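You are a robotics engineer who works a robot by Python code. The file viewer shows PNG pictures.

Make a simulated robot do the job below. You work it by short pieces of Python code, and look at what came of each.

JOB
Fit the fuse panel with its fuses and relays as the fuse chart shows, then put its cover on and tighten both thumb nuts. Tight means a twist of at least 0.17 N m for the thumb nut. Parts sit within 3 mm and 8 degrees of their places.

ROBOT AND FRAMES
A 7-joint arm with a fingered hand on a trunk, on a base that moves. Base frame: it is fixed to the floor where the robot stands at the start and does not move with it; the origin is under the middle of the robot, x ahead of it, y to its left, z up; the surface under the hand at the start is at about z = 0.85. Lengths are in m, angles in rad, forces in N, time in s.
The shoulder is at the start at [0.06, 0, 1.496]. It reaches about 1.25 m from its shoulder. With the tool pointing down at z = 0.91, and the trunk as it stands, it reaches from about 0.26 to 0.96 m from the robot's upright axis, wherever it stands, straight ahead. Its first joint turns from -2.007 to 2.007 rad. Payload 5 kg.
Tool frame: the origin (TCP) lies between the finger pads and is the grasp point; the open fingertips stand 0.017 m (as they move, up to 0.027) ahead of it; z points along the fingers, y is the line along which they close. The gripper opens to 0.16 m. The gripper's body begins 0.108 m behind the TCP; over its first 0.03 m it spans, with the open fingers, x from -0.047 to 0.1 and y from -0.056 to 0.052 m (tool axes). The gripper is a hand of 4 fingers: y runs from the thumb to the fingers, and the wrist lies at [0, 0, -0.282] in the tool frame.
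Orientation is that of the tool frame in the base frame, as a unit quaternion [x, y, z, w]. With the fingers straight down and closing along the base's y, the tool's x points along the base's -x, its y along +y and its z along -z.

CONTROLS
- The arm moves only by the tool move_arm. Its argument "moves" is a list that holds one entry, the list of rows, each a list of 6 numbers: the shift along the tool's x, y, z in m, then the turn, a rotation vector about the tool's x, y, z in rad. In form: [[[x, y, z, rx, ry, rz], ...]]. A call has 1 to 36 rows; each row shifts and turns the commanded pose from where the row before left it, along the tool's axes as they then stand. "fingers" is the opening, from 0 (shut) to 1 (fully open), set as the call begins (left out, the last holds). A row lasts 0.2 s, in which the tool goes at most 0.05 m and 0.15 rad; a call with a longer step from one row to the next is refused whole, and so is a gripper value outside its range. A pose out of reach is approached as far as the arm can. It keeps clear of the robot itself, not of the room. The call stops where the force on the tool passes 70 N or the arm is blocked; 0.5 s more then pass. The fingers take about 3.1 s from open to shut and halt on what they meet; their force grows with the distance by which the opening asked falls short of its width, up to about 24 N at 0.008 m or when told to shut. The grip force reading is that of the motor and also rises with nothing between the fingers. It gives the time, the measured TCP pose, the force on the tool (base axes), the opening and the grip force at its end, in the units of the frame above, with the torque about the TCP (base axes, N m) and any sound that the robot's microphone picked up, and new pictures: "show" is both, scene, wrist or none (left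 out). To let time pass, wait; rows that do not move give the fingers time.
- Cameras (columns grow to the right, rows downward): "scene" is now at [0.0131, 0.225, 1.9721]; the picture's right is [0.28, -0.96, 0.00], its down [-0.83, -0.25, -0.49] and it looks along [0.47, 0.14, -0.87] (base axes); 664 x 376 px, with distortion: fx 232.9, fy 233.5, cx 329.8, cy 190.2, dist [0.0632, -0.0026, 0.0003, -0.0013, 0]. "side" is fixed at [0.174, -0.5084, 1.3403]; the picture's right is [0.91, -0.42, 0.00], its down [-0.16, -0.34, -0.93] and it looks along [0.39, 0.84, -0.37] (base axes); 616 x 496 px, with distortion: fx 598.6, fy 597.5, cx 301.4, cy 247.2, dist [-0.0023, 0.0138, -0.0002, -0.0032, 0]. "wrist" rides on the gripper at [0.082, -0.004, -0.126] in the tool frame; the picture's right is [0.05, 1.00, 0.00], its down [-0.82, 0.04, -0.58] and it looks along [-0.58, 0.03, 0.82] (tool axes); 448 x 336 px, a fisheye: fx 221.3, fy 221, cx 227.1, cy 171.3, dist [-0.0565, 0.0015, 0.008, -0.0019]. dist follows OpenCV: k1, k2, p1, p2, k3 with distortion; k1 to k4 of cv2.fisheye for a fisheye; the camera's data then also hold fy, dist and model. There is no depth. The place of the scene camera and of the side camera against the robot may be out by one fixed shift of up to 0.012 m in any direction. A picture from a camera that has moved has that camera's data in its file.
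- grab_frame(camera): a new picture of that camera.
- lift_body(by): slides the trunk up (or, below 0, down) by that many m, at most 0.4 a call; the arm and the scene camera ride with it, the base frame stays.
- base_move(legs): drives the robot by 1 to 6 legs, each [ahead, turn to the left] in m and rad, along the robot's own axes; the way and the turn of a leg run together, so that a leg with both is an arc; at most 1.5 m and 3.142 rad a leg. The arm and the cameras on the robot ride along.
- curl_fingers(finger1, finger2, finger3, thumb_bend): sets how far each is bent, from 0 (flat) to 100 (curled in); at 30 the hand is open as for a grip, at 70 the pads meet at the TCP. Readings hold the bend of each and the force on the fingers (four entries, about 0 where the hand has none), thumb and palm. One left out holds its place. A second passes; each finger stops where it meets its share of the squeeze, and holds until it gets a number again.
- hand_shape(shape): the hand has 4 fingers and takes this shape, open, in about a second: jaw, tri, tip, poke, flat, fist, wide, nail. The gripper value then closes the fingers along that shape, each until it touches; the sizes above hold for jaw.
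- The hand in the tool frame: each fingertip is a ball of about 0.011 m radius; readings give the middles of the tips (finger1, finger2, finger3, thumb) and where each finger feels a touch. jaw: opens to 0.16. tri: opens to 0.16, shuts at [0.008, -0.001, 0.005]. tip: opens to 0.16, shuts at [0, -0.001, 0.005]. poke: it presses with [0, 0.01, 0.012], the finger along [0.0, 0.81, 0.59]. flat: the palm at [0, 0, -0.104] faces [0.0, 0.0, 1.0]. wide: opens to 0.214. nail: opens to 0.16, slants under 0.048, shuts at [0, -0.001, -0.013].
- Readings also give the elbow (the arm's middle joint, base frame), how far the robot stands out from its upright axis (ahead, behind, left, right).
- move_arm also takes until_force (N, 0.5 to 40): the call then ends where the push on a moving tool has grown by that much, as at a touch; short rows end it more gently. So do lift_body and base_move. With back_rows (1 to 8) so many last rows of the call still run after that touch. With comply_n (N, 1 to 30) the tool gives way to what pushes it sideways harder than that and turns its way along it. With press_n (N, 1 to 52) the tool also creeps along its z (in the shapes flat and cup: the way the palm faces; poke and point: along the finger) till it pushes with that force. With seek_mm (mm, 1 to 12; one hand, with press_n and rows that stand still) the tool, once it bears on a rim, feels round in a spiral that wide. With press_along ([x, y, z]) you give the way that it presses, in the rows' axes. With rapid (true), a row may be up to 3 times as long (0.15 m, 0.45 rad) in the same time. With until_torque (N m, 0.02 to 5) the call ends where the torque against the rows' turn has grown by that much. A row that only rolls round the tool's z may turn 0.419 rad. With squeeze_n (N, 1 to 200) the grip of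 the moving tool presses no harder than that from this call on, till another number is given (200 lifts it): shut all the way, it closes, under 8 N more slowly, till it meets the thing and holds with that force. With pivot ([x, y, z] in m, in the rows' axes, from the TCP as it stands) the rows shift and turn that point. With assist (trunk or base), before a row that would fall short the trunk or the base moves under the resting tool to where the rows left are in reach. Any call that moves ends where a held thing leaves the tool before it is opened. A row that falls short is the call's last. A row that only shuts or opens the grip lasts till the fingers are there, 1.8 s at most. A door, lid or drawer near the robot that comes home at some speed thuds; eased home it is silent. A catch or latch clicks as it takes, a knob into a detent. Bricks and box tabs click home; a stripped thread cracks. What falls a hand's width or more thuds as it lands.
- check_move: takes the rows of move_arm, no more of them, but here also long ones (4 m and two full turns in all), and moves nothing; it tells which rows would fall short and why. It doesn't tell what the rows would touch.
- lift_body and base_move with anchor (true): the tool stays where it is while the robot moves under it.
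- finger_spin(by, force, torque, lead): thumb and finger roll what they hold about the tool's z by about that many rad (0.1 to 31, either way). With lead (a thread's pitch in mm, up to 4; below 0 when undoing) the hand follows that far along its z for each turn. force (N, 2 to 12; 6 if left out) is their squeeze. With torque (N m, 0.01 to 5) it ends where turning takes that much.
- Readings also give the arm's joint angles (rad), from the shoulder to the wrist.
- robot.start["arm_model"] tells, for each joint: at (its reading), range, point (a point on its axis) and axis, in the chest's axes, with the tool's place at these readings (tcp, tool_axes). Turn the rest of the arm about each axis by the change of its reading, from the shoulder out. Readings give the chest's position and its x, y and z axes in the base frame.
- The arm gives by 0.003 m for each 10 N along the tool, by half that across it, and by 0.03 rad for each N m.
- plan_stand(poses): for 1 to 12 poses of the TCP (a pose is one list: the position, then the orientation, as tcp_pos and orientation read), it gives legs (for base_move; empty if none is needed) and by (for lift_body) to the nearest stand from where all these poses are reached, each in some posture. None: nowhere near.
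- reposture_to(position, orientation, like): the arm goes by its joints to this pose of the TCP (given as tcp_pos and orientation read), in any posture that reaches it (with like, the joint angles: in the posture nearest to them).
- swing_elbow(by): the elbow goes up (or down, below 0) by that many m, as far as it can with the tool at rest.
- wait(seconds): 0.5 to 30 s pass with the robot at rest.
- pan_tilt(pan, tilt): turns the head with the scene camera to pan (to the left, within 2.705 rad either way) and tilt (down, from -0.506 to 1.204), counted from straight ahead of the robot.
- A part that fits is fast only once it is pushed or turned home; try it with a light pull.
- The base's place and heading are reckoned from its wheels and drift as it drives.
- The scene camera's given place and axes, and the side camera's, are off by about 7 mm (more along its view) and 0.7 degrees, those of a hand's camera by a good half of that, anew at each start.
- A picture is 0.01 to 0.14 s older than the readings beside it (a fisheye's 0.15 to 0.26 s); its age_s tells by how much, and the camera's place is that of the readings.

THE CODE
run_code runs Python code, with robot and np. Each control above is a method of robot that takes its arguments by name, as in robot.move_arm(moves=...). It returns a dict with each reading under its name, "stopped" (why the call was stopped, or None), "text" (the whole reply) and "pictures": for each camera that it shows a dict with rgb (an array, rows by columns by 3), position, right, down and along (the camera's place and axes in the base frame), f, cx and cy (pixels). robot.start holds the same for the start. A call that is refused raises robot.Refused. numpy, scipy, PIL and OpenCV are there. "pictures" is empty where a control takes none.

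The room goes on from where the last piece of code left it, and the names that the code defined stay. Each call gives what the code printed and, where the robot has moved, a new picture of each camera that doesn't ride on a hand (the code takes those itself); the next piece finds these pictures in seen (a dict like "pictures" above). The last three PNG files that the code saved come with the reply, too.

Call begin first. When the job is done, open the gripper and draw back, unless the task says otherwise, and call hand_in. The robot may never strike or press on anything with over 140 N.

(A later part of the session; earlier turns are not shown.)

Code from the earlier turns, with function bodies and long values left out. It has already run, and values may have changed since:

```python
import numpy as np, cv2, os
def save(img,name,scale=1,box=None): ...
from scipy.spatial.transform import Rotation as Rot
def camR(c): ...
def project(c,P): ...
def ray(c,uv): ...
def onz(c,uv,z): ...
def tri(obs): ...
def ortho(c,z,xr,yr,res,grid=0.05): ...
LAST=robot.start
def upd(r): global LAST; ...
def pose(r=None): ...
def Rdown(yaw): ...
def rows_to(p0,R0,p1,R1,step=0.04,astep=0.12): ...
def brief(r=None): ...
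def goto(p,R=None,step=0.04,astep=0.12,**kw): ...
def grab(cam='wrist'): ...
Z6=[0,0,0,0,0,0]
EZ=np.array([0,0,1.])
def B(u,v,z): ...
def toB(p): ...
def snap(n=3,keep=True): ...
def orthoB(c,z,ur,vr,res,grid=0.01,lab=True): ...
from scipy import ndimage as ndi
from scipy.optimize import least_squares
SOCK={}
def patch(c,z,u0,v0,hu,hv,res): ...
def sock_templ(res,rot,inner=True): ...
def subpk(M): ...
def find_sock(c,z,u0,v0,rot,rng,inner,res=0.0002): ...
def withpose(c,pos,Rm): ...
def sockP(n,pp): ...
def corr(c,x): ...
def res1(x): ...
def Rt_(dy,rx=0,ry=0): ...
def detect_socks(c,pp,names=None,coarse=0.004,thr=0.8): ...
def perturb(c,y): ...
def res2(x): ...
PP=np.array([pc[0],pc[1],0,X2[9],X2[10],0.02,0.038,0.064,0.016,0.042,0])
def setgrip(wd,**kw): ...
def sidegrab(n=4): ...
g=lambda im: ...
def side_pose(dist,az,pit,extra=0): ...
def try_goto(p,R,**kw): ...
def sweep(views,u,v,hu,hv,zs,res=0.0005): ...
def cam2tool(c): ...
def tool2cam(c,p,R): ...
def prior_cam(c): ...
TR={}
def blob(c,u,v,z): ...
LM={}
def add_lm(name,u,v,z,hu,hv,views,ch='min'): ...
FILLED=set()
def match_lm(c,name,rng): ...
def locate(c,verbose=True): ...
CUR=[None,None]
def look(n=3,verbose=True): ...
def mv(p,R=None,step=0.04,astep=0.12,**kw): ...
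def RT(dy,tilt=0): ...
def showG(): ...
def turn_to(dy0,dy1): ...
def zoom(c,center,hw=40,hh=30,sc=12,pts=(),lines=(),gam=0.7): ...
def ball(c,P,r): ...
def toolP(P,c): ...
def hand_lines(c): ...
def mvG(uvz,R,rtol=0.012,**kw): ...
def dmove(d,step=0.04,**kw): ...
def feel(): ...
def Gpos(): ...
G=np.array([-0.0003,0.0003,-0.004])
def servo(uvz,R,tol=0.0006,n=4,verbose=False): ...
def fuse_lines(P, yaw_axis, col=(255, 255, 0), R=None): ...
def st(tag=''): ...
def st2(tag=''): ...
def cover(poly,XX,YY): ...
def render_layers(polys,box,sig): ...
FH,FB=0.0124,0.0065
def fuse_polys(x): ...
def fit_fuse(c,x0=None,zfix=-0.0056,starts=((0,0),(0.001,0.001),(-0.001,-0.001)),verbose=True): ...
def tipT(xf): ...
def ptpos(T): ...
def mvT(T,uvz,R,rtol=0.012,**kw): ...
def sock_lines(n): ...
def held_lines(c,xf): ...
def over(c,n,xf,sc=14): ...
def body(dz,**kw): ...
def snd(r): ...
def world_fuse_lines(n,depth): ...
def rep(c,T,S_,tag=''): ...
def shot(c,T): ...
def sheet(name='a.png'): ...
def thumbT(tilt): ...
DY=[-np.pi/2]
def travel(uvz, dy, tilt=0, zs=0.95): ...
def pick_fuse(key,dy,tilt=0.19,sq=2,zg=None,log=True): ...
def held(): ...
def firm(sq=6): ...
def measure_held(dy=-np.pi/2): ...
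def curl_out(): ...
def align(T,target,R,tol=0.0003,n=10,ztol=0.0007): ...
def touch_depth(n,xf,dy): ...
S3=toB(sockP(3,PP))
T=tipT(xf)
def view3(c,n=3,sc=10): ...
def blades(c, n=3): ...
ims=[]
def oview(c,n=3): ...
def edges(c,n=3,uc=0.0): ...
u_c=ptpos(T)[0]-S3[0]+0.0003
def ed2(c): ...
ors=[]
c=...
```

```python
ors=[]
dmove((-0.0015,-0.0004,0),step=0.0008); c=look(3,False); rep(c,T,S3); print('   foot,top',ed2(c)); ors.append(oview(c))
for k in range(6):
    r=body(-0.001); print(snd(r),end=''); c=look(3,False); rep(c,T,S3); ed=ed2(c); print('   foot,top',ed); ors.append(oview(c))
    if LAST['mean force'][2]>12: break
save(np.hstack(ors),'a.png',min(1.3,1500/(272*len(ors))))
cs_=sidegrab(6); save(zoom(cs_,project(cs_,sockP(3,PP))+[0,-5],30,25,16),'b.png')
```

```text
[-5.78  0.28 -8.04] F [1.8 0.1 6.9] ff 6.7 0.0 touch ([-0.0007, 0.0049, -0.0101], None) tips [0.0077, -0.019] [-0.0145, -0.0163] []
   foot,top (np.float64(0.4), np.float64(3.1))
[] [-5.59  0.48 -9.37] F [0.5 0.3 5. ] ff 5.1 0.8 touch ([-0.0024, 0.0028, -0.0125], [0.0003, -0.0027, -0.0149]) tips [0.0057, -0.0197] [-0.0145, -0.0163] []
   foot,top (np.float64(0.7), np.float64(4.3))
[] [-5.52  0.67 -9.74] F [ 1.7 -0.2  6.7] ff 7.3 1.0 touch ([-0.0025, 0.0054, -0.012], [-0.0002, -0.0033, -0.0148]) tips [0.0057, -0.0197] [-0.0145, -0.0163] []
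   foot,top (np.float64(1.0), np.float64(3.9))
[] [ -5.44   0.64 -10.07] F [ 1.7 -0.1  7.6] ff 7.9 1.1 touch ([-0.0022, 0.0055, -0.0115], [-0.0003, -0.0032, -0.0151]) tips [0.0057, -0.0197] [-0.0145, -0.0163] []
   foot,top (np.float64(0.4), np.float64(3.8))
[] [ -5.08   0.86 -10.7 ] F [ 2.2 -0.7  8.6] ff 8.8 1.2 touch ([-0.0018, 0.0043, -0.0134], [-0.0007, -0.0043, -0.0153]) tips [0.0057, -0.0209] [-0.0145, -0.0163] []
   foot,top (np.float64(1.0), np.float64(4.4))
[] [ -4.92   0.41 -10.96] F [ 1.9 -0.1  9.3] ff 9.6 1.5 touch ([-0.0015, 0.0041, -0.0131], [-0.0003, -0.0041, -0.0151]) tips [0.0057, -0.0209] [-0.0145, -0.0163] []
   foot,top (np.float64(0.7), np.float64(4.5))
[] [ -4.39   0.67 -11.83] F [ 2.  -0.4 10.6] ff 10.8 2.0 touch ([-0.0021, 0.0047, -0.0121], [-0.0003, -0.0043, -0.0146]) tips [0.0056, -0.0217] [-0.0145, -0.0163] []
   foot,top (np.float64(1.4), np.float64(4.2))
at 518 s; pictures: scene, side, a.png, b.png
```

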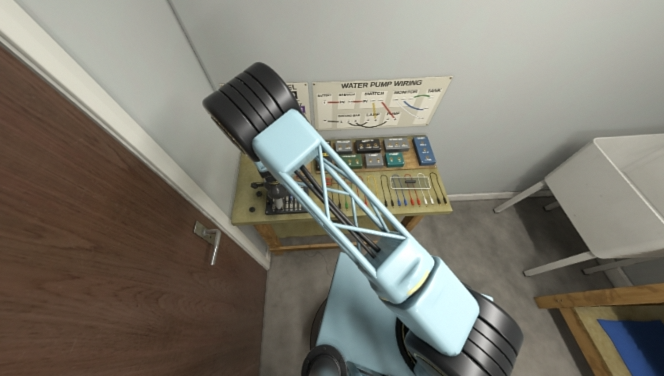

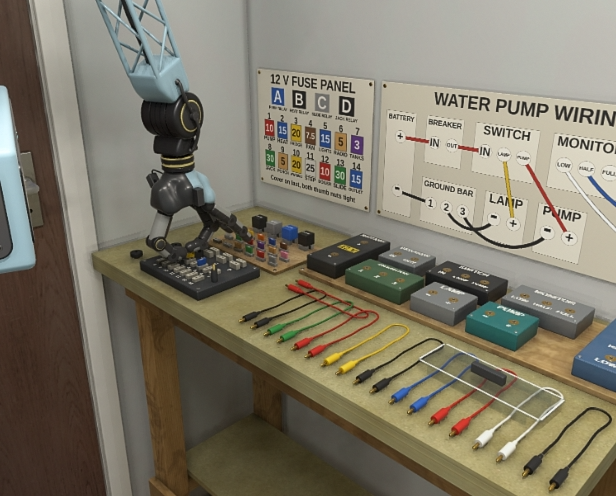

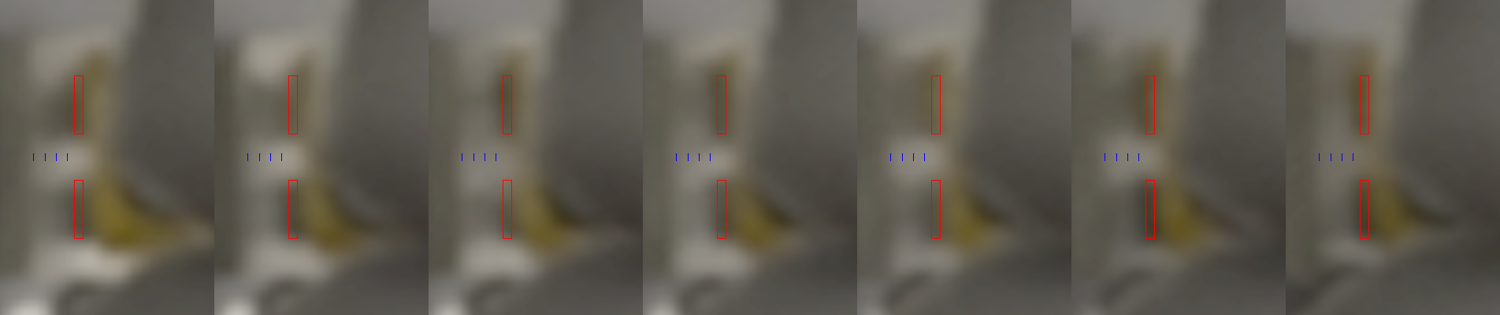

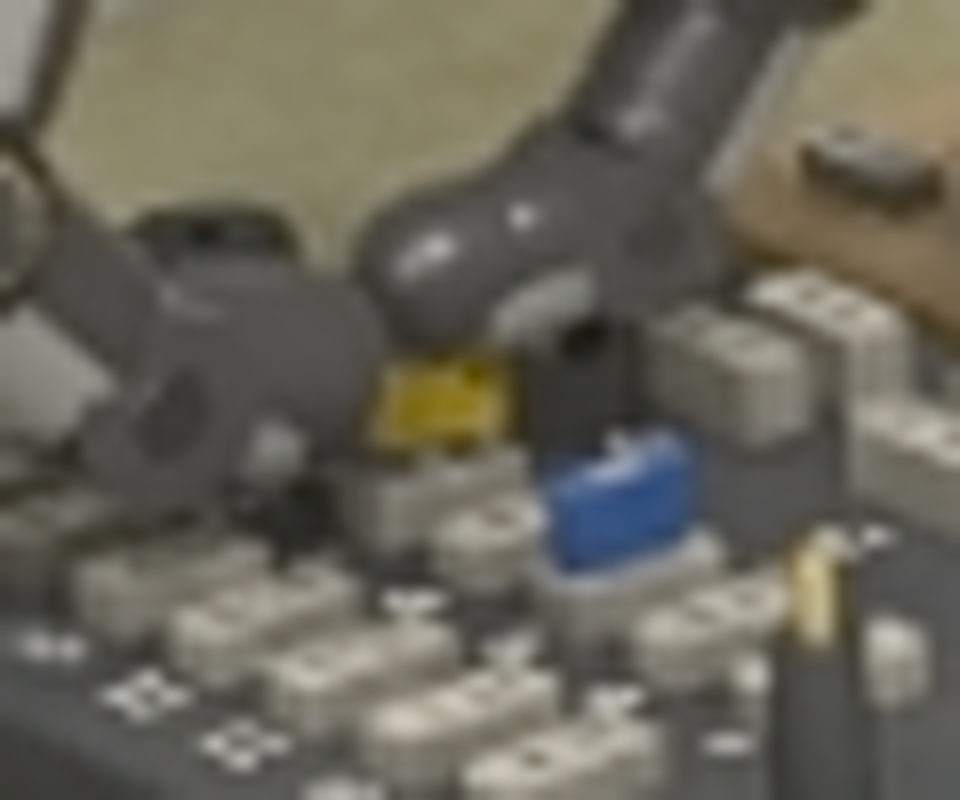

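```python
for k in range(4):
    body(0.004); c=look(1,False); rep(c,T,S3)
body(0.006); setgrip(0.03); FILLED.add(3)
def trunk_back():
    d_=1.37-LAST['chest position'][2]
    if abs(d_)>0.004: body(float(np.clip(d_,-0.03,0.03)))
print(LAST['chest position']); trunk_back()
look(1,False)
def inspect(n,name='b.png',dy=None):
    S_=toB(sockP(n,PP)); vs_=[]
    for (du,dv,z) in [(0.002,0.03,0.94),(0.0,-0.06,0.95)]:
        mvG((S_[0]+du,S_[1]+dv*(1 if DY[0]<0 else -1),z),RT(DY[0]),step=0.02); vs_.append(look(3,False))
    im=np.hstack([zoom(c,project(c,B(*S_)+EZ*0.006),20,20,12,lines=world_fuse_lines(n,0.0065)) for c in vs_])
    if name: save(im,name)
    return im
mvG((Gpos()[0],Gpos()[1],0.94),CUR[1],step=0.02); _=inspect(3)
```

```text
STOPPED the held thing left the tool; the commanded pose is now the measured one
 [ -5.7    0.33 -10.03] F [-0.   0.   1.8] ff 2.9 0.0 touch ([-0.0007, -0.0009, -0.0143], None) tips [0.0063, -0.0197] [-0.0145, -0.0163] []
 [-5.58 -0.29 -6.92] F [-0.1  0.1  0.4] ff 0.0 0.1 touch None tips [0.0063, -0.0197] [-0.0145, -0.0163] []
 [-5.56  0.06 -2.53] F [-0.2 -0.2 -0. ] ff 0.0 0.0 touch None tips [0.0063, -0.0197] [-0.0145, -0.0163] []
 [-5.28  0.56  1.4 ] F [-0.   0.1 -0. ] ff 0.1 0.0 touch None tips [0.0063, -0.0197] [-0.0145, -0.0163] []
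[-0.0013, 0.0012, 1.3803]
at 532 s; pictures: scene, side, b.png
```

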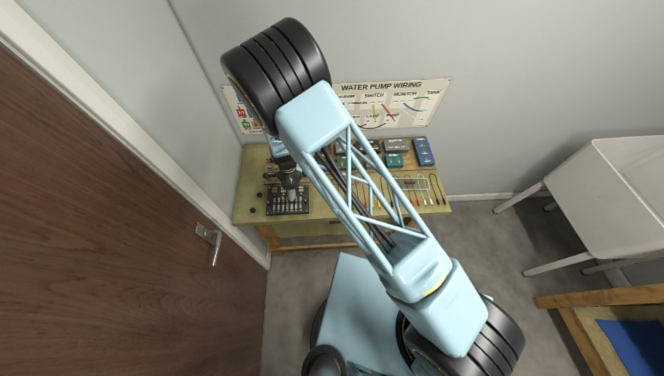

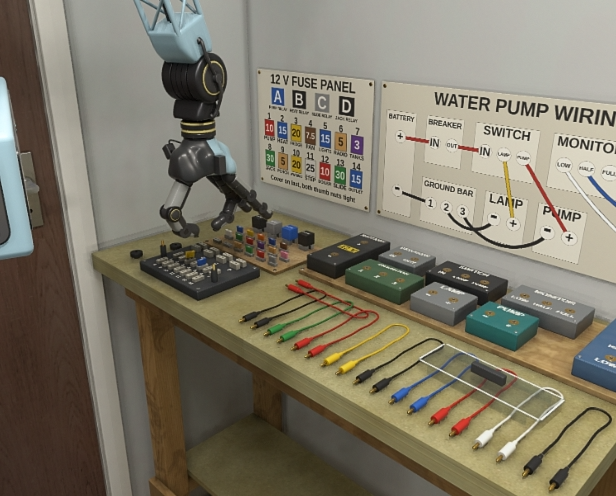

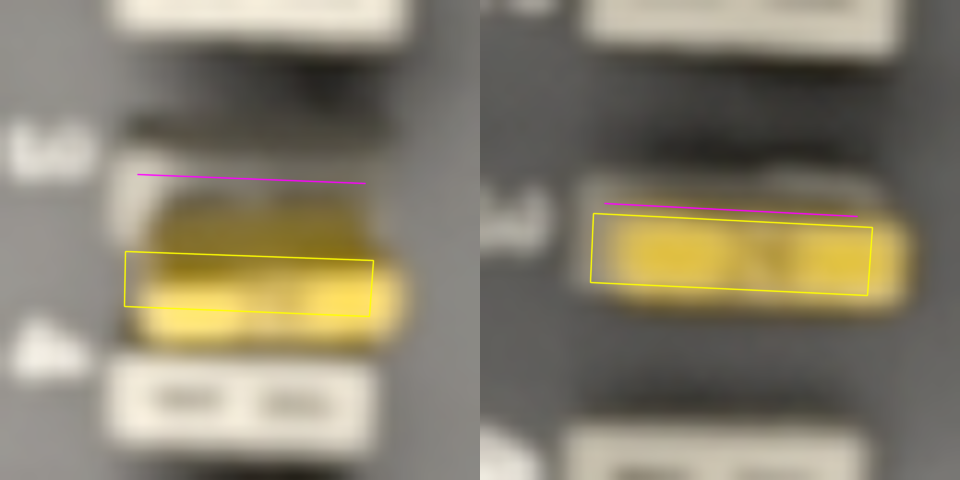

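```python
def press_fuse(n,du=0.0,fmax=19,start=0.009,verbose=False,tilt=0.09):
    S_=toB(sockP(n,PP)); Stop=S_+[0,0,FH]; sg=1 if DY[0]<0 else -1
    if abs(LAST['gripper_width']-0.016)>0.003 or LAST['shape']!='nail': setgrip(0.016)
    Rp=RT(DY[0],tilt); TP=np.array([0,-0.0200,-0.0032])
    if ptpos(TP)[2]<Stop[2]+0.025: dmove((0,0,Stop[2]+0.026-ptpos(TP)[2]),step=0.01)
    mvT(TP,Stop+[du,0,max(0.025,ptpos(TP)[2]-Stop[2])],Rp,step=0.02); look(1,False)
    mvT(TP,Stop+[du,0,0.014],Rp,step=0.01); look(1,False)
    align(TP,Stop+[du,0,start],Rp,tol=0.0007,n=4)
    heard=[]; tot=0; log=[]
    for k in range(30):
        r=body(-0.0012); tot+=0.0012; s_=snd(r); c=look(1,False); s_+=snd(LAST); heard+=s_
        F=LAST['mean force'][2]; log.append('%.1f:%.1f%s'%((ptpos(TP)[2]-Stop[2])*1000,F,'*' if s_ else ''))
        if verbose: rep(c,TP,Stop)
        ff=LAST['finger forces']
        if F>fmax or max(ff[0],ff[1],ff[2])>3 or ptpos(TP)[2]<Stop[2]-0.004: break
    print('  press',' '.join(log)); print('  heard',heard,'ff',LAST['finger forces'],'touch',LAST.get('touch'))
    body(tot); look(1,False); trunk_back()
    dmove((0,0,0.025),step=0.012)
    return heard
press_fuse(3); _=inspect(3)
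```

```text
aligned in 3 [-0.1   0.1  -0.09]
  press 8.0:-0.1 6.7:-0.1 5.4:-0.2 4.6:1.4 4.5:3.2 4.6:5.3 4.2:7.3 3.7:10.0 3.6:11.9 1.1:9.2* -0.2:7.9 -1.0:9.9 -1.0:12.9 -1.2:15.3 -1.4:17.1 -1.5:19.7
  heard ['heard: snap'] ff [0.1, 0.0, 0.1, 0.0, 19.9, 0.0] touch [None, None, None, [-0.0005, -0.021, -0.0033]]
at 571 s; pictures: scene, side, b.png
```

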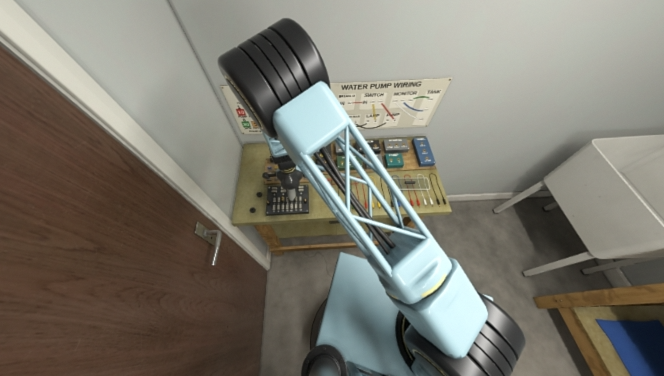

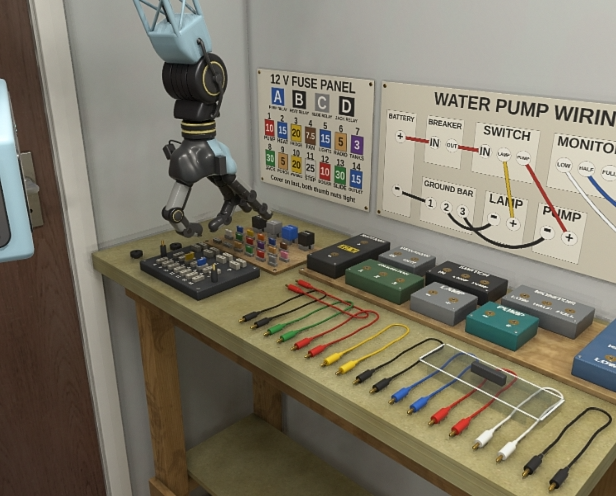

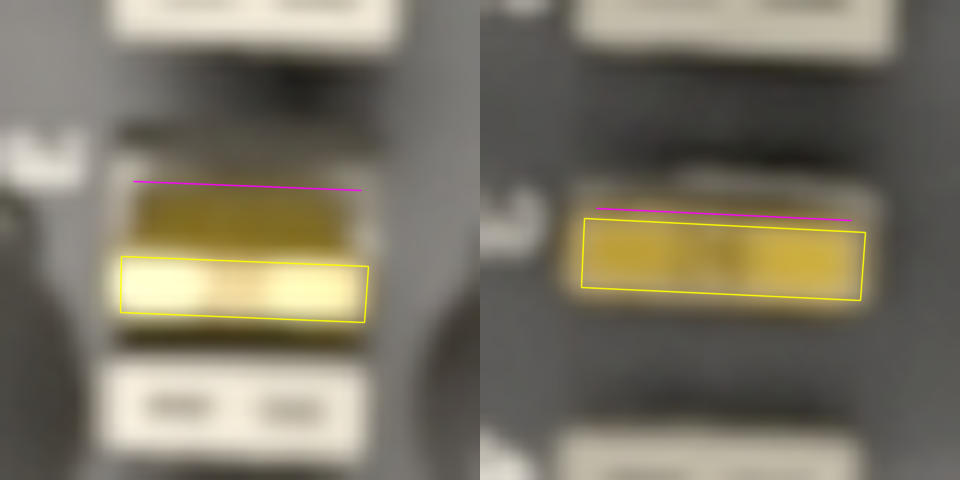

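```python
def tmean(n=3):
    tz=[]
    for i in range(n):
        upd(robot.wait(seconds=0.5)); t_=LAST.get('touch')
        if t_ and t_[1] and t_[3]: tz.append([t_[1],t_[3]])
    return np.mean(tz,0) if tz else None
def pick2(key,dy,tilt,sq=3):
    u,v=TR[key]; R=RT(dy,tilt); zg=0.8760-0.0095*tilt
    travel((u,v,0.93),dy,tilt); setgrip(0.021); look(1,False)
    mvG((u,v,0.90),R,step=0.015); look(1,False)
    servo((u,v,0.886),R)
    assert max(LAST['finger forces'])<0.5
    c=servo((u,v,zg),R,n=3); st2('down')
    assert max(LAST['finger forces'])<4
    upd(robot.move_arm(moves=[[Z6]],fingers=0.006/0.16,squeeze_n=sq)); upd(robot.curl_fingers(finger1=0,finger3=0)); look(1,False); st2('closed')
    for k in range(4):
        t_=tmean(2)
        if t_ is not None and (t_[0][2]<-0.0052 or LAST['mean force'][2]>4.5): break
        body(-0.001); look(1,False); st2('deeper')
    if key in LM: LM[key]['on']=False
    for dz in (0.002,0.002,0.002,0.003,0.004):
        r=dmove((0,0,dz),step=0.001); c=look(1,False); st2('up')
        if not held(): print('LOST'); return False
    t_=tmean(4); print('  touch',(t_*1000).round(1).tolist())
    return c
c=pick2((1,3),-np.pi,0.13,sq=5)
save(zoom(c,project(c,toolP(G,c)),22,22,12),'a.png')
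```

```text
down [724.3 384.3 874.8] w 0.0195 g 0.1 mF [-0.33, 0.34, 0.25] [1.0, 71.0, 1.0, 55.0] [0.1, 0.8, 0.0, 0.0, 0.1, 0.0] tips [0.0001, 0.0199, -0.0122] [0.0001, -0.0229, -0.0134] touch [None, [0.0, 0.0274, -0.0025], None, None]
closed [724.3 383.5 875.2] w 0.1287 g 3.4 mF [0.39, -1.58, 1.75] [4.0, 72.0, 5.0, 58.0] [0.0, 5.0, 0.0, 0.1, 1.4, 0.0] tips [0.0005, 0.0157, -0.0115] [-0.0002, -0.0188, -0.0138] touch [None, [-0.0002, 0.0105, -0.0055], None, [0.0002, -0.0092, -0.0064]]
deeper [724.4 383.5 875.1] w 0.1286 g 3.9 mF [0.37, -1.87, 3.19] [4.0, 72.0, 5.0, 58.0] [0.0, 5.6, 0.1, 0.0, 1.9, 0.1] tips [0.0005, 0.0157, -0.0115] [-0.0002, -0.0188, -0.0138] touch [None, [0.0001, 0.0106, -0.0055], None, [-0.0005, -0.0096, -0.0064]]
deeper [724.5 383.5 874.8] w 0.1328 g 4.2 mF [0.28, -2.01, 4.97] [0.0, 72.0, 5.0, 58.0] [0.0, 6.3, 0.0, 0.1, 2.4, 0.0] tips [0.0, 0.0175, -0.0129] [-0.0005, -0.0176, -0.0152] touch [None, [-0.0002, 0.0101, -0.0049], None, [-0.001, -0.0088, -0.0051]]
up [724.4 383.8 875.1] w 0.1327 g 3.5 mF [0.29, -1.48, 1.53] [0.0, 72.0, 1.0, 58.0] [0.0, 5.6, 0.0, 0.0, 1.1, 0.0] tips [0.0, 0.0175, -0.0129] [-0.0005, -0.0176, -0.0152] touch [None, [0.0001, 0.0099, -0.005], None, [-0.0007, -0.0095, -0.0059]]
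up [724.5 384.5 876.8] w 0.1328 g 3.2 mF [-0.25, -0.34, 0.52] [0.0, 72.0, 1.0, 58.0] [0.0, 4.6, 0.1, 0.0, 2.1, 0.0] tips [-0.0002, 0.0167, -0.013] [-0.0005, -0.0176, -0.0152] touch [None, [0.0004, 0.0097, -0.0039], None, [-0.0001, -0.0103, -0.0027]]
up [724.  384.6 878.8] w 0.1329 g 3.6 mF [0.0, 0.24, 0.06] [0.0, 72.0, 1.0, 58.0] [0.2, 4.2, 0.1, 0.0, 2.7, 0.1] tips [-0.0002, 0.0167, -0.013] [0.0003, -0.0187, -0.0146] touch [None, [0.0004, 0.0088, -0.0044], None, [0.0005, -0.0097, -0.0033]]
up [724.5 384.7 880.8] w 0.1329 g 2.9 mF [-0.06, 0.12, -0.23] [0.0, 72.0, 0.0, 58.0] [0.0, 4.4, 0.0, 0.0, 2.1, 0.0] tips [-0.0002, 0.0167, -0.013] [0.0003, -0.0187, -0.0146] touch [None, [0.0005, 0.0093, -0.0045], None, [0.0004, -0.01, -0.0037]]
up [724.6 384.3 884.9] w 0.1329 g 3.0 mF [0.36, 0.03, -0.08] [0.0, 72.0, 0.0, 58.0] [0.0, 4.4, 0.0, 0.1, 2.1, 0.1] tips [-0.0002, 0.0167, -0.013] [0.0003, -0.0187, -0.0146] touch [None, [-0.0004, 0.0091, -0.0037], None, [0.0, -0.0097, -0.0032]]
  touch [[-0.0, 9.1, -4.0], [0.0, -10.0, -3.2]]
at 602 s; pictures: scene, side, a.png
```

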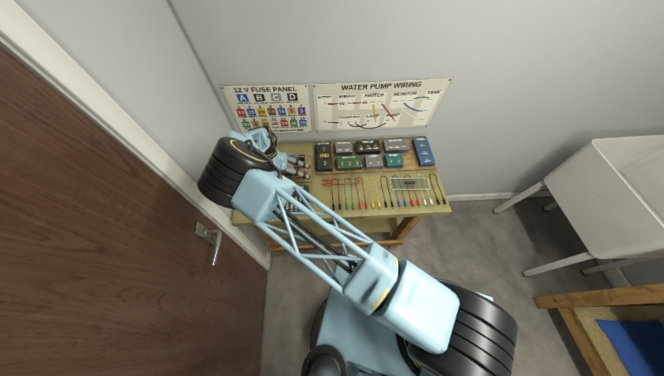

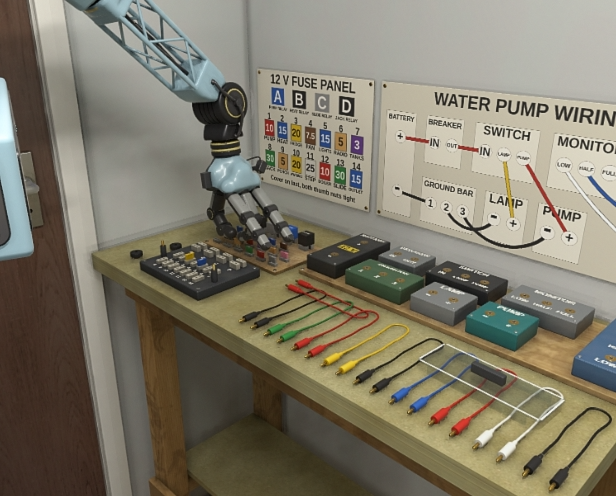

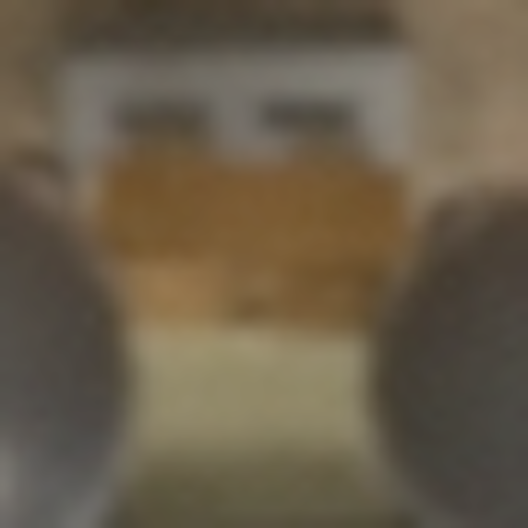

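```python
def measure_held(dy=-np.pi/2):
    if Gpos()[2]<0.92: dmove((0,0,0.92-Gpos()[2]),step=0.006)
    travel((0.57,0.24,0.95),dy); c=look(6,False); st2('meas')
    t_=tmean(4); print('  touch mean',(t_*1000).round(1).tolist())
    z=-0.006+0.45*(t_[:,2].mean()+0.004)
    c['tips']=[None,[0,t_[0][1]+0.0068,0],None,[0,t_[1][1]-0.0082,0]]; c['tips'][0]=c['tips'][2]=[0,0,0]
    xf,vis=fit_fuse(c,zfix=z); return xf,vis
def start_fuse(n,xf,dmax=0.0075,fmax=9):
    global ims
    T=tipT(xf); R=RT(DY[0])*Rot.from_rotvec(xf[3:6]).inv(); S_=toB(sockP(n,PP)); ims=[]
    mvT(T,S_+[0,0,0.058],R,step=0.03); look(1,False)
    mvT(T,S_+[0,0,0.024],R,step=0.012); look(1,False)
    mvT(T,S_+[0,0,0.008],R,step=0.008); look(1,False)
    assert max(LAST['finger forces'][0],LAST['finger forces'][2])<0.5 and abs(LAST['mean force'][2])<1
    c=align(T,S_+[0,0,0.002],R,tol=0.00035,n=12); shot(c,T); tot=0; heard=[]
    y0=LAST['fingertips'][1][1]-LAST['fingertips'][3][1]
    for k in range(16):
        r=body(-0.001); tot+=0.001; heard+=snd(r); c=look(1,False); heard+=snd(LAST); rep(c,T,S_)
        d_=S_[2]-ptpos(T)[2]; F=LAST['mean force'][2]
        if k%2==1: shot(c,T)
        if F>fmax or d_>dmax: break
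        if d_<2.2e-3 and F>4.5: print('BLOCKED'); break
        if LAST['fingertips'][1][1]-LAST['fingertips'][3][1]<y0-0.003 or r['stopped']: print('SLIP'); break
    shot(c,T); sheet('b.png'); print('  heard',heard)
    return d_,F
xf,vis=measure_held(); save(vis,'a.png',1.2)
assert np.abs(np.degrees(xf[3:])).max()<6
d_,F=start_fuse(6,xf)
```

```text
meas [568.7 240.8 951.4] w 0.1329 g 2.7 mF [-0.36, 0.12, 0.15] [0.0, 72.0, 0.0, 58.0] [0.1, 3.8, 0.1, 0.0, 2.0, 0.1] tips [-0.0002, 0.0167, -0.013] [0.0003, -0.0187, -0.0146] touch [None, [-0.0001, 0.0084, -0.0037], None, [-0.0006, -0.01, -0.0034]]
  touch mean [[0.2, 9.0, -4.1], [-0.5, -10.2, -2.9]]
  fit top [-0.96 -0.73 -5.76] rot deg [ 0.2 -0.5 -0.1] tip [-1.11 -0.8  13.14] sig 0.91 rms 7.4
  aligned in 6 [ 0.24  0.34 -0.08]
 [0.45 0.6  0.71] F [-0.2  0.1  0.2] ff 3.6 2.0 touch ([-0.0003, 0.0087, -0.0041], [0.0003, -0.0101, -0.003]) tips [0.0167, -0.013] [-0.0187, -0.0146] []
 [0.42 0.58 0.73] F [-0.2  0.1  0.3] ff 3.6 2.0 touch ([0.0003, 0.009, -0.0036], [0.0, -0.0105, -0.003]) tips [0.0167, -0.013] [-0.0187, -0.0146] []
 [-0.01  0.05 -0.61] F [ 0.  -0.5  0.6] ff 5.9 3.5 touch ([0.0009, 0.0091, -0.0039], [-0.0004, -0.0103, -0.0043]) tips [0.0167, -0.013] [-0.0187, -0.0146] []
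 [ 0.2   0.23 -1.59] F [-0.1 -0.6  1. ] ff 5.7 3.6 touch ([0.0008, 0.0091, -0.0038], [0.0006, -0.0104, -0.0039]) tips [0.0167, -0.013] [-0.0187, -0.0146] []
 [ 0.24  0.41 -1.97] F [-0.3 -0.7  2.5] ff 6.3 4.3 touch ([-0.0001, 0.0091, -0.0035], [0.0008, -0.0101, -0.0049]) tips [0.0167, -0.013] [-0.0187, -0.0147] []
 [ 0.15  0.66 -2.77] F [-0.6 -0.3  4. ] ff 6.3 5.2 touch ([-0.0009, 0.0093, -0.0049], [-0.0002, -0.0102, -0.0042]) tips [0.0167, -0.013] [-0.0187, -0.0147] []
 [ 0.09  0.13 -3.14] F [-0.5  0.3  5.8] ff 5.0 5.8 touch ([-0.0001, 0.0089, -0.0051], [0.0004, -0.0099, -0.0053]) tips [0.0167, -0.013] [-0.0187, -0.0147] []
 [-0.02  0.49 -3.37] F [-1.  -0.1  5.3] ff 5.2 5.9 touch ([0.0004, 0.0088, -0.0056], [-0.0001, -0.01, -0.0051]) tips [0.0167, -0.013] [-0.0187, -0.0147] []
 [-0.06  0.57 -4.32] F [-1.   0.2  7.5] ff 5.9 7.2 touch ([0.0001, 0.0098, -0.0061], [0.0005, -0.01, -0.0055]) tips [0.0167, -0.013] [-0.0187, -0.0147] []
 [-0.03  0.79 -4.79] F [-1.5 -0.2  7.3] ff 6.1 7.6 touch ([0.0004, 0.0095, -0.0054], [0.0003, -0.0099, -0.0056]) tips [0.0167, -0.013] [-0.0187, -0.0147] []
 [-0.01  0.43 -5.35] F [-1.4  0.1  9.1] ff 5.4 7.2 touch ([-0.0008, 0.0085, -0.0058], [-0.0008, -0.0105, -0.0058]) tips [0.0167, -0.013] [-0.0187, -0.0147] []
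  heard []
at 635 s; pictures: scene, side, a.png, b.png
```

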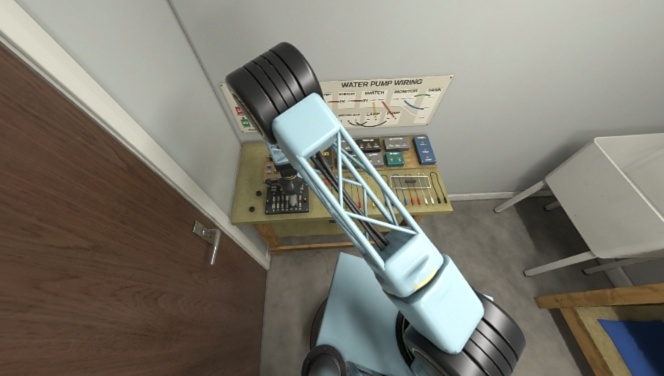

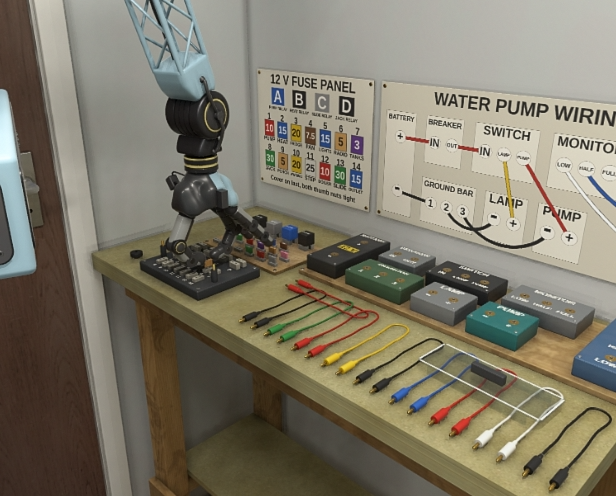

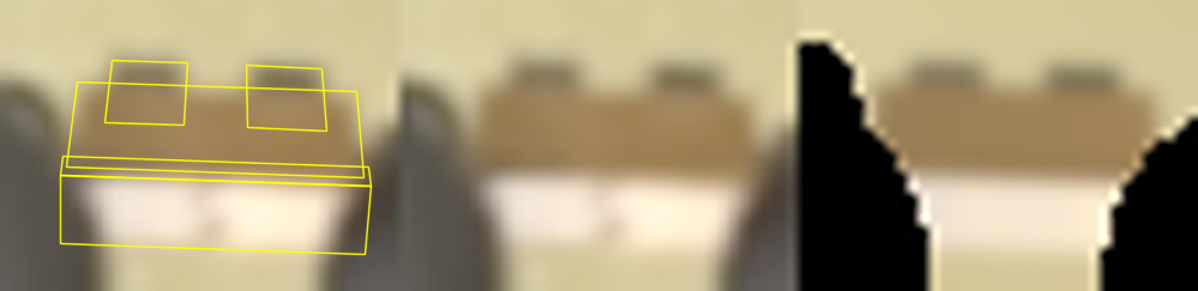

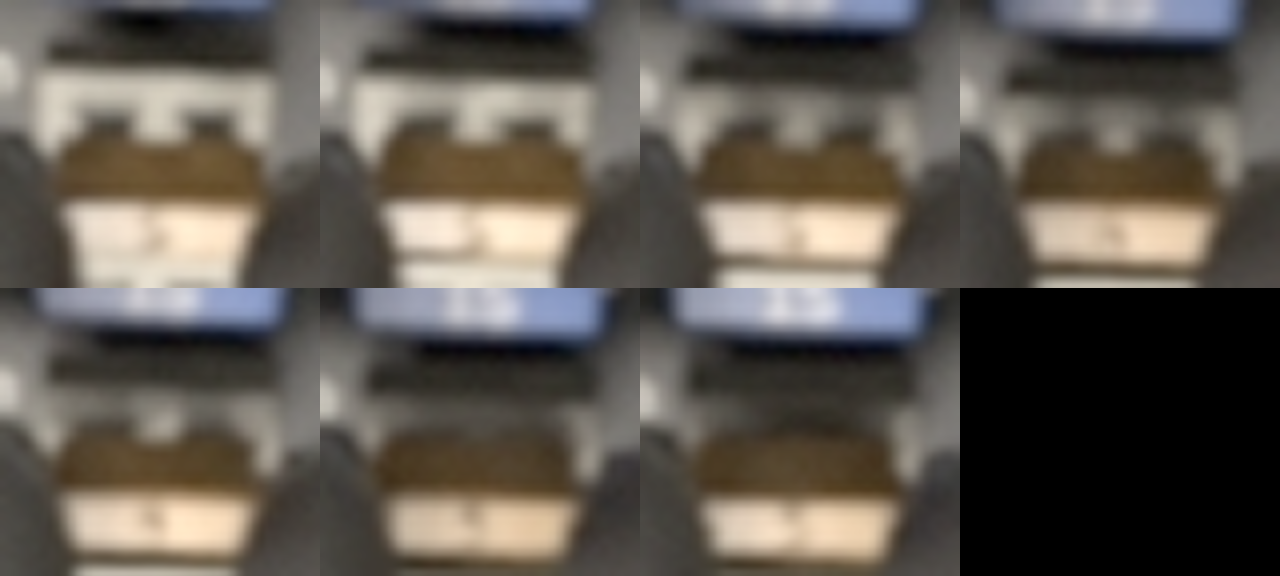

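```python
def release_fuse(n):
    for k in range(4):
        if LAST['mean force'][2]<3: break
        body(0.0012); look(1,False)
    setgrip(0.022); look(1,False); st2('open')
    body(0.012); look(1,False); FILLED.add(n); trunk_back()
    if Gpos()[2]<0.915: dmove((0,0,0.916-Gpos()[2]),step=0.008)
release_fuse(6); press_fuse(6); _=inspect(6)
```

```text
open [603.1 322.3 890.3] w 0.0205 g 0.0 mF [0.2, 0.21, 0.05] [1.0, 70.0, 1.0, 55.0] [0.1, 0.1, 0.1, 0.0, 0.0, 0.0] tips [-0.0003, 0.0203, -0.012] [-0.0004, -0.0236, -0.0144] touch None
  aligned in 1 [ 0.3  -0.06 -0.63]
  press 6.9:0.2 5.6:-0.1 5.1:-0.3 4.2:1.1 3.2:2.9 3.5:5.7 3.4:7.2 2.9:9.5 1.4:9.2* 0.3:8.9 -0.2:9.8 -0.8:12.1 -0.8:14.6 -1.1:16.8 -1.3:19.4
  heard ['heard: snap'] ff [0.1, 0.1, 0.1, 0.1, 19.7, 0.1] touch [None, None, None, [-0.0001, -0.0219, -0.0027]]
at 676 s; pictures: scene, side, b.png
```

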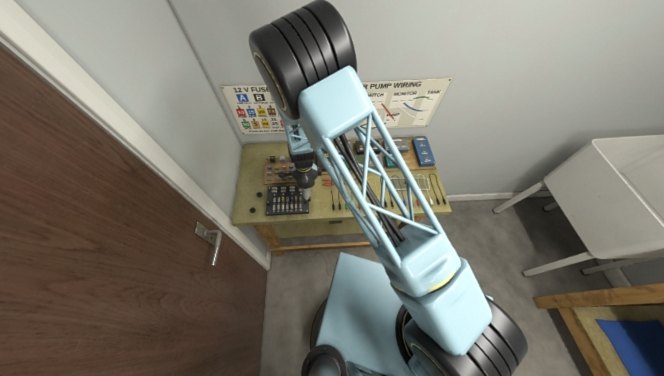

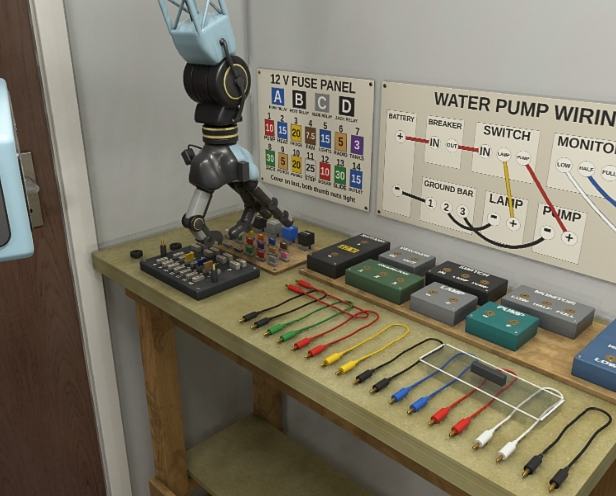

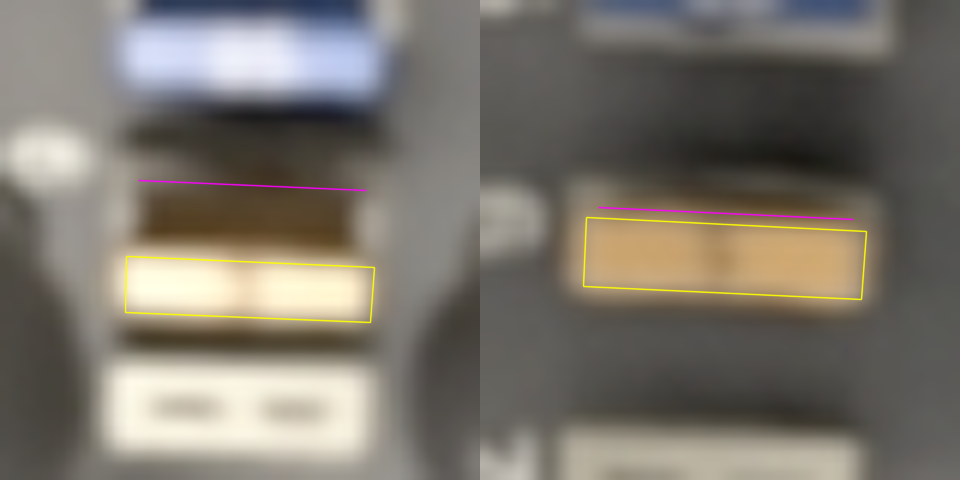

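```python
EMPTY={(1,1),(1,2),(1,3)}
ZH=0.8667
def locate(c,verbose=True):
    c0=prior_cam(c); c1=c0; pt,Rt0=cam2tool(c0)
    def mk(y): return tool2cam(c0,pt+y[:3],Rot.from_rotvec(y[3:])*Rt0)
    y=np.zeros(6)
    for rng in (0.003,0.0012):
        Ps=[];uvs=[];sg=[];nm=[]
        for n,L in LM.items():
            if not L['on']: continue
            m=match_lm(c1,n,rng)
            if m is not None: Ps.append(B(*L['P'])); uvs.append(m); sg.append(0.2); nm.append(n)
        cand=[(n,toB(sockP(n,PP)),SOCK[n][2],0.12) for n in SOCK if not(n in FILLED or (isinstance(n,str) and n[0] in FILLED))]
        cand+=[(('h',)+k,np.array([*TR[k],ZH]),1,0.25) for k in EMPTY]
        for n,P,rot,s_ in cand:
            f_=find_sock(c1,P[2],P[0],P[1],rot,min(rng,0.002),True)
            if f_ and f_[2]>0.82: Ps.append(B(*P)); uvs.append(project(c1,B(f_[0],f_[1],P[2]))); sg.append(s_); nm.append(n)
        if not Ps: break
        Ps=np.array(Ps);uvs=np.array(uvs);sg=np.array(sg)
        def rs(y):
            e=((project(mk(y),Ps)-uvs)/sg[:,None]).ravel(); e=np.sign(e)*2*np.sqrt(np.log1p((e/2)**2))
            return np.r_[e,y[:3]/0.0007,y[3:]/0.0015]
        g_=least_squares(rs,y,x_scale=0.001); y=g_.x; c1=mk(y)
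    c1['n']=len(Ps); c1['lm']={}
    if len(Ps):
        e=np.linalg.norm(project(c1,Ps)-uvs,axis=1); c1['lm']=dict(zip(nm,e.round(2).tolist()))
        if verbose: print('  loc n=%d med=%.2f shift'%(len(Ps),np.median(e)),(y*1000).round(1))
    if c1['n']<4: print('  FEW LANDMARKS',c1['n'])
    return c1
c=look(2); print({k:v for k,v in c['lm'].items() if isinstance(k,tuple)})
def do_pick(key,dy,tilt,sq=5):
    c=pick2(key,dy,tilt,sq); assert c is not False
    EMPTY.add(key); print({k:v for k,v in c['lm'].items()})
    t_=tmean(2); assert t_[0][2]<-0.003, 'shallow'
    xf,vis=measure_held(); save(vis,'a.png',1.2)
    assert np.abs(np.degrees(xf[3:])).max()<6
    return xf
xf=do_pick((1,4),-np.pi,0.15)
d_,F=start_fuse(13,xf)
```

```text
loc n=22 med=0.18 shift [-0.1  0.1 -0.3  0.3  0.5 -1.4]
{(1, 4): 0.27, (1, 5): 0.07, (2, 3): 0.13, (2, 4): 0.22, (3, 3): 0.19, (3, 4): 0.15, (3, 5): 0.05, ('h', 1, 3): 0.18}
down [725.  348.7 874.6] w 0.0205 g 0.0 mF [-0.38, -0.3, 0.19] [1.0, 70.0, 1.0, 55.0] [0.0, 0.1, 0.1, 0.1, 0.0, 0.1] tips [0.0, 0.0207, -0.0118] [-0.0004, -0.0234, -0.0142] touch None
closed [724.4 348.  875.3] w 0.127 g 4.3 mF [1.48, -1.22, 2.25] [5.0, 72.0, 6.0, 58.0] [0.1, 6.5, 0.0, 0.0, 1.8, 0.1] tips [-0.0002, 0.0166, -0.0125] [0.0001, -0.0173, -0.0153] touch [None, [-0.0008, 0.0091, -0.0043], None, [0.0005, -0.0085, -0.0063]]
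deeper [724.6 348.  875.1] w 0.1239 g 4.6 mF [0.87, -1.14, 3.21] [7.0, 72.0, 2.0, 58.0] [0.0, 6.7, 0.0, 0.1, 2.2, 0.0] tips [-0.0002, 0.0166, -0.0125] [0.0001, -0.0173, -0.0153] touch [None, [0.0004, 0.0105, -0.0051], None, [-0.0003, -0.0082, -0.0071]]
up [724.7 348.4 876. ] w 0.1238 g 3.6 mF [0.4, -0.43, 0.29] [7.0, 72.0, 2.0, 58.0] [0.1, 5.7, 0.0, 0.0, 1.8, 0.1] tips [-0.0002, 0.0166, -0.0125] [0.0001, -0.0173, -0.0153] touch [None, [-0.0002, 0.0095, -0.004], None, [0.0001, -0.0091, -0.0056]]
up [725.  348.4 877.4] w 0.1292 g 3.6 mF [-0.4, 0.98, -0.31] [2.0, 72.0, 0.0, 58.0] [0.0, 4.1, 0.1, 0.1, 2.9, 0.0] tips [0.0003, 0.0159, -0.0124] [0.0001, -0.0173, -0.0153] touch [None, [-0.0005, 0.0105, -0.0032], None, [0.0, -0.0089, -0.0024]]
up [724.3 348.9 880. ] w 0.129 g 3.0 mF [0.54, -0.05, 0.09] [2.0, 72.0, 0.0, 58.0] [0.0, 4.9, 0.0, 0.1, 1.8, 0.0] tips [-0.0009, 0.0173, -0.0121] [0.0001, -0.0173, -0.0153] touch [None, [-0.0007, 0.0104, -0.0035], None, [0.0, -0.0088, -0.0033]]
up [724.8 349.2 883.2] w 0.129 g 2.9 mF [-0.39, 0.38, -0.1] [3.0, 72.0, 0.0, 58.0] [0.1, 4.3, 0.0, 0.0, 1.8, 0.0] tips [-0.0001, 0.0157, -0.012] [0.0001, -0.0173, -0.0153] touch [None, [-0.0007, 0.0106, -0.0029], None, [-0.0009, -0.0088, -0.0021]]
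up [724.4 348.1 887.1] w 0.129 g 3.2 mF [0.2, -0.06, 0.13] [3.0, 72.0, 0.0, 58.0] [0.0, 4.1, 0.0, 0.1, 1.9, 0.0] tips [-0.0001, 0.0157, -0.012] [0.0001, -0.0173, -0.0153] touch [None, [0.0006, 0.0104, -0.0033], None, [-0.0009, -0.0092, -0.0027]]
  touch [[0.2, 10.1, -2.8], [-1.0, -9.0, -3.0]]
{(2, 2): 0.1, (2, 3): 0.24, (2, 4): 0.04, (3, 1): 0.32, (3, 3): 0.15, (3, 4): 0.16, 1: 0.04, 2: 0.04, 4: 0.08, 7: 0.14, 'B1': 0.18, 'B2': 0.07, 'C1': 0.04, 'C2': 0.12, 'D1': 0.1, 'D2': 0.1, ('h', 1, 1): 0.08}
Traceback (most recent call last):
  File "code58", line 39, in <module>
    xf=do_pick((1,4),-np.pi,0.15)
  File "code58", line 35, in do_pick
    t_=tmean(2); assert t_[0][2]<-0.003, 'shallow'
                        ^^^^^^^^^^^^^^^
AssertionError: shallow
at 706 s; pictures: scene, side
```

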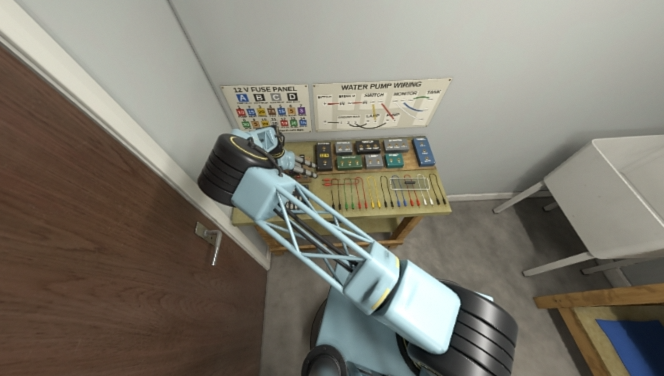

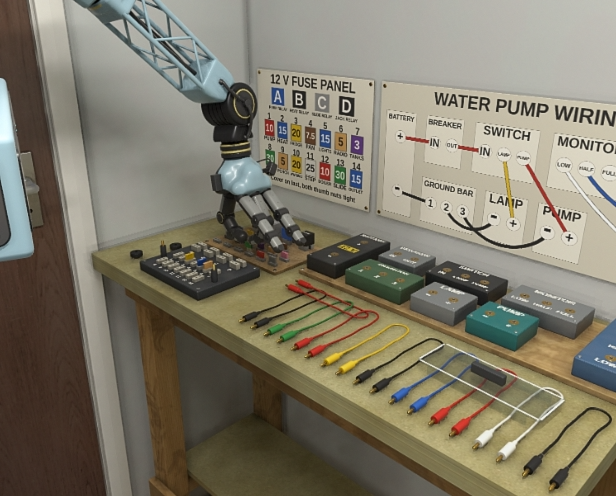

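```python
xf,vis=measure_held(); save(vis,'a.png',1.2)
assert np.abs(np.degrees(xf[3:])).max()<6
d_,F=start_fuse(13,xf)
```

```text
meas [570.  240.9 948.7] w 0.1289 g 2.4 mF [0.18, 0.07, -0.04] [3.0, 72.0, 0.0, 58.0] [0.0, 3.6, 0.1, 0.0, 1.8, 0.0] tips [-0.0001, 0.0157, -0.012] [0.0001, -0.0173, -0.0153] touch [None, [-0.0003, 0.0103, -0.0025], None, [-0.0012, -0.0096, -0.003]]
  touch mean [[0.1, 10.4, -2.8], [-1.0, -8.9, -2.9]]
  fit top [-1.62 -0.13 -5.49] rot deg [ 3.4 -1.   0.8] tip [-1.94 -1.25 13.37] sig 1.01 rms 8.6
  aligned in 4 [-0.04 -0.28  0.04]
 [0.08 0.02 0.68] F [ 0.2  0.  -0.1] ff 3.6 1.7 touch ([-0.0004, 0.0096, -0.0025], [-0.0005, -0.0091, -0.0034]) tips [0.0157, -0.012] [-0.0173, -0.0153] []
 [ 0.06 -0.01  0.73] F [ 0.1 -0.3 -0.1] ff 3.6 1.8 touch ([-0.0002, 0.0101, -0.0029], [-0.0003, -0.0088, -0.0027]) tips [0.0157, -0.012] [-0.0173, -0.0153] []
 [ 0.21 -0.27 -0.89] F [-0.1 -0.1  0.8] ff 3.7 2.1 touch ([-0.0003, 0.0098, -0.0032], [-0.0007, -0.0093, -0.0031]) tips [0.0157, -0.012] [-0.0173, -0.0153] []
 [ 0.06 -0.16 -0.89] F [-0.  -0.3  0.7] ff 3.6 2.3 touch ([-0.0002, 0.0099, -0.0032], [-0.001, -0.0094, -0.0029]) tips [0.0157, -0.012] [-0.0173, -0.0153] []
 [-0.21 -0.3  -2.21] F [0.7 0.2 1.5] ff 2.5 2.1 touch ([-0.0003, 0.0088, -0.004], [-0.0017, -0.01, -0.0051]) tips [0.016, -0.0132] [-0.0173, -0.0153] []
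 [ 0.17 -0.02 -2.71] F [0.8 0.1 2. ] ff 3.4 1.5 touch ([-0.0001, 0.0087, -0.0049], [-0.0006, -0.0097, -0.0038]) tips [0.016, -0.0132] [-0.0173, -0.0153] []
 [ 0.09  0.19 -4.5 ] F [0.7 0.1 2.4] ff 2.3 1.4 touch ([-0.0006, 0.0092, -0.0041], [-0.0013, -0.0092, -0.0047]) tips [0.016, -0.0132] [-0.0173, -0.0153] []
 [ 0.14 -0.24 -5.4 ] F [0.2 0.  1.4] ff 2.0 1.8 touch ([-0.0002, 0.0093, -0.0043], [-0.0012, -0.0094, -0.0025]) tips [0.016, -0.0132] [-0.0173, -0.0153] []
 [ 0.35  0.   -6.03] F [-0.2  0.1  1.5] ff 2.5 2.2 touch ([0.0003, 0.0089, -0.0063], [-0.0003, -0.0095, -0.0053]) tips [0.016, -0.0132] [-0.0173, -0.0153] []
 [-0.17 -0.22 -6.79] F [0.1 0.4 2.8] ff 2.9 2.7 touch ([-0.0006, 0.0095, -0.0079], [-0.0012, -0.01, -0.0073]) tips [0.016, -0.0132] [-0.0173, -0.0153] []
 [-0.32  0.09 -7.69] F [-0.1 -0.3  3.8] ff 3.4 3.9 touch ([0.0003, 0.0087, -0.0089], [-0.0009, -0.0098, -0.0084]) tips [0.016, -0.0132] [-0.0173, -0.0153] []
  heard []
at 738 s; pictures: scene, side, a.png, b.png
```

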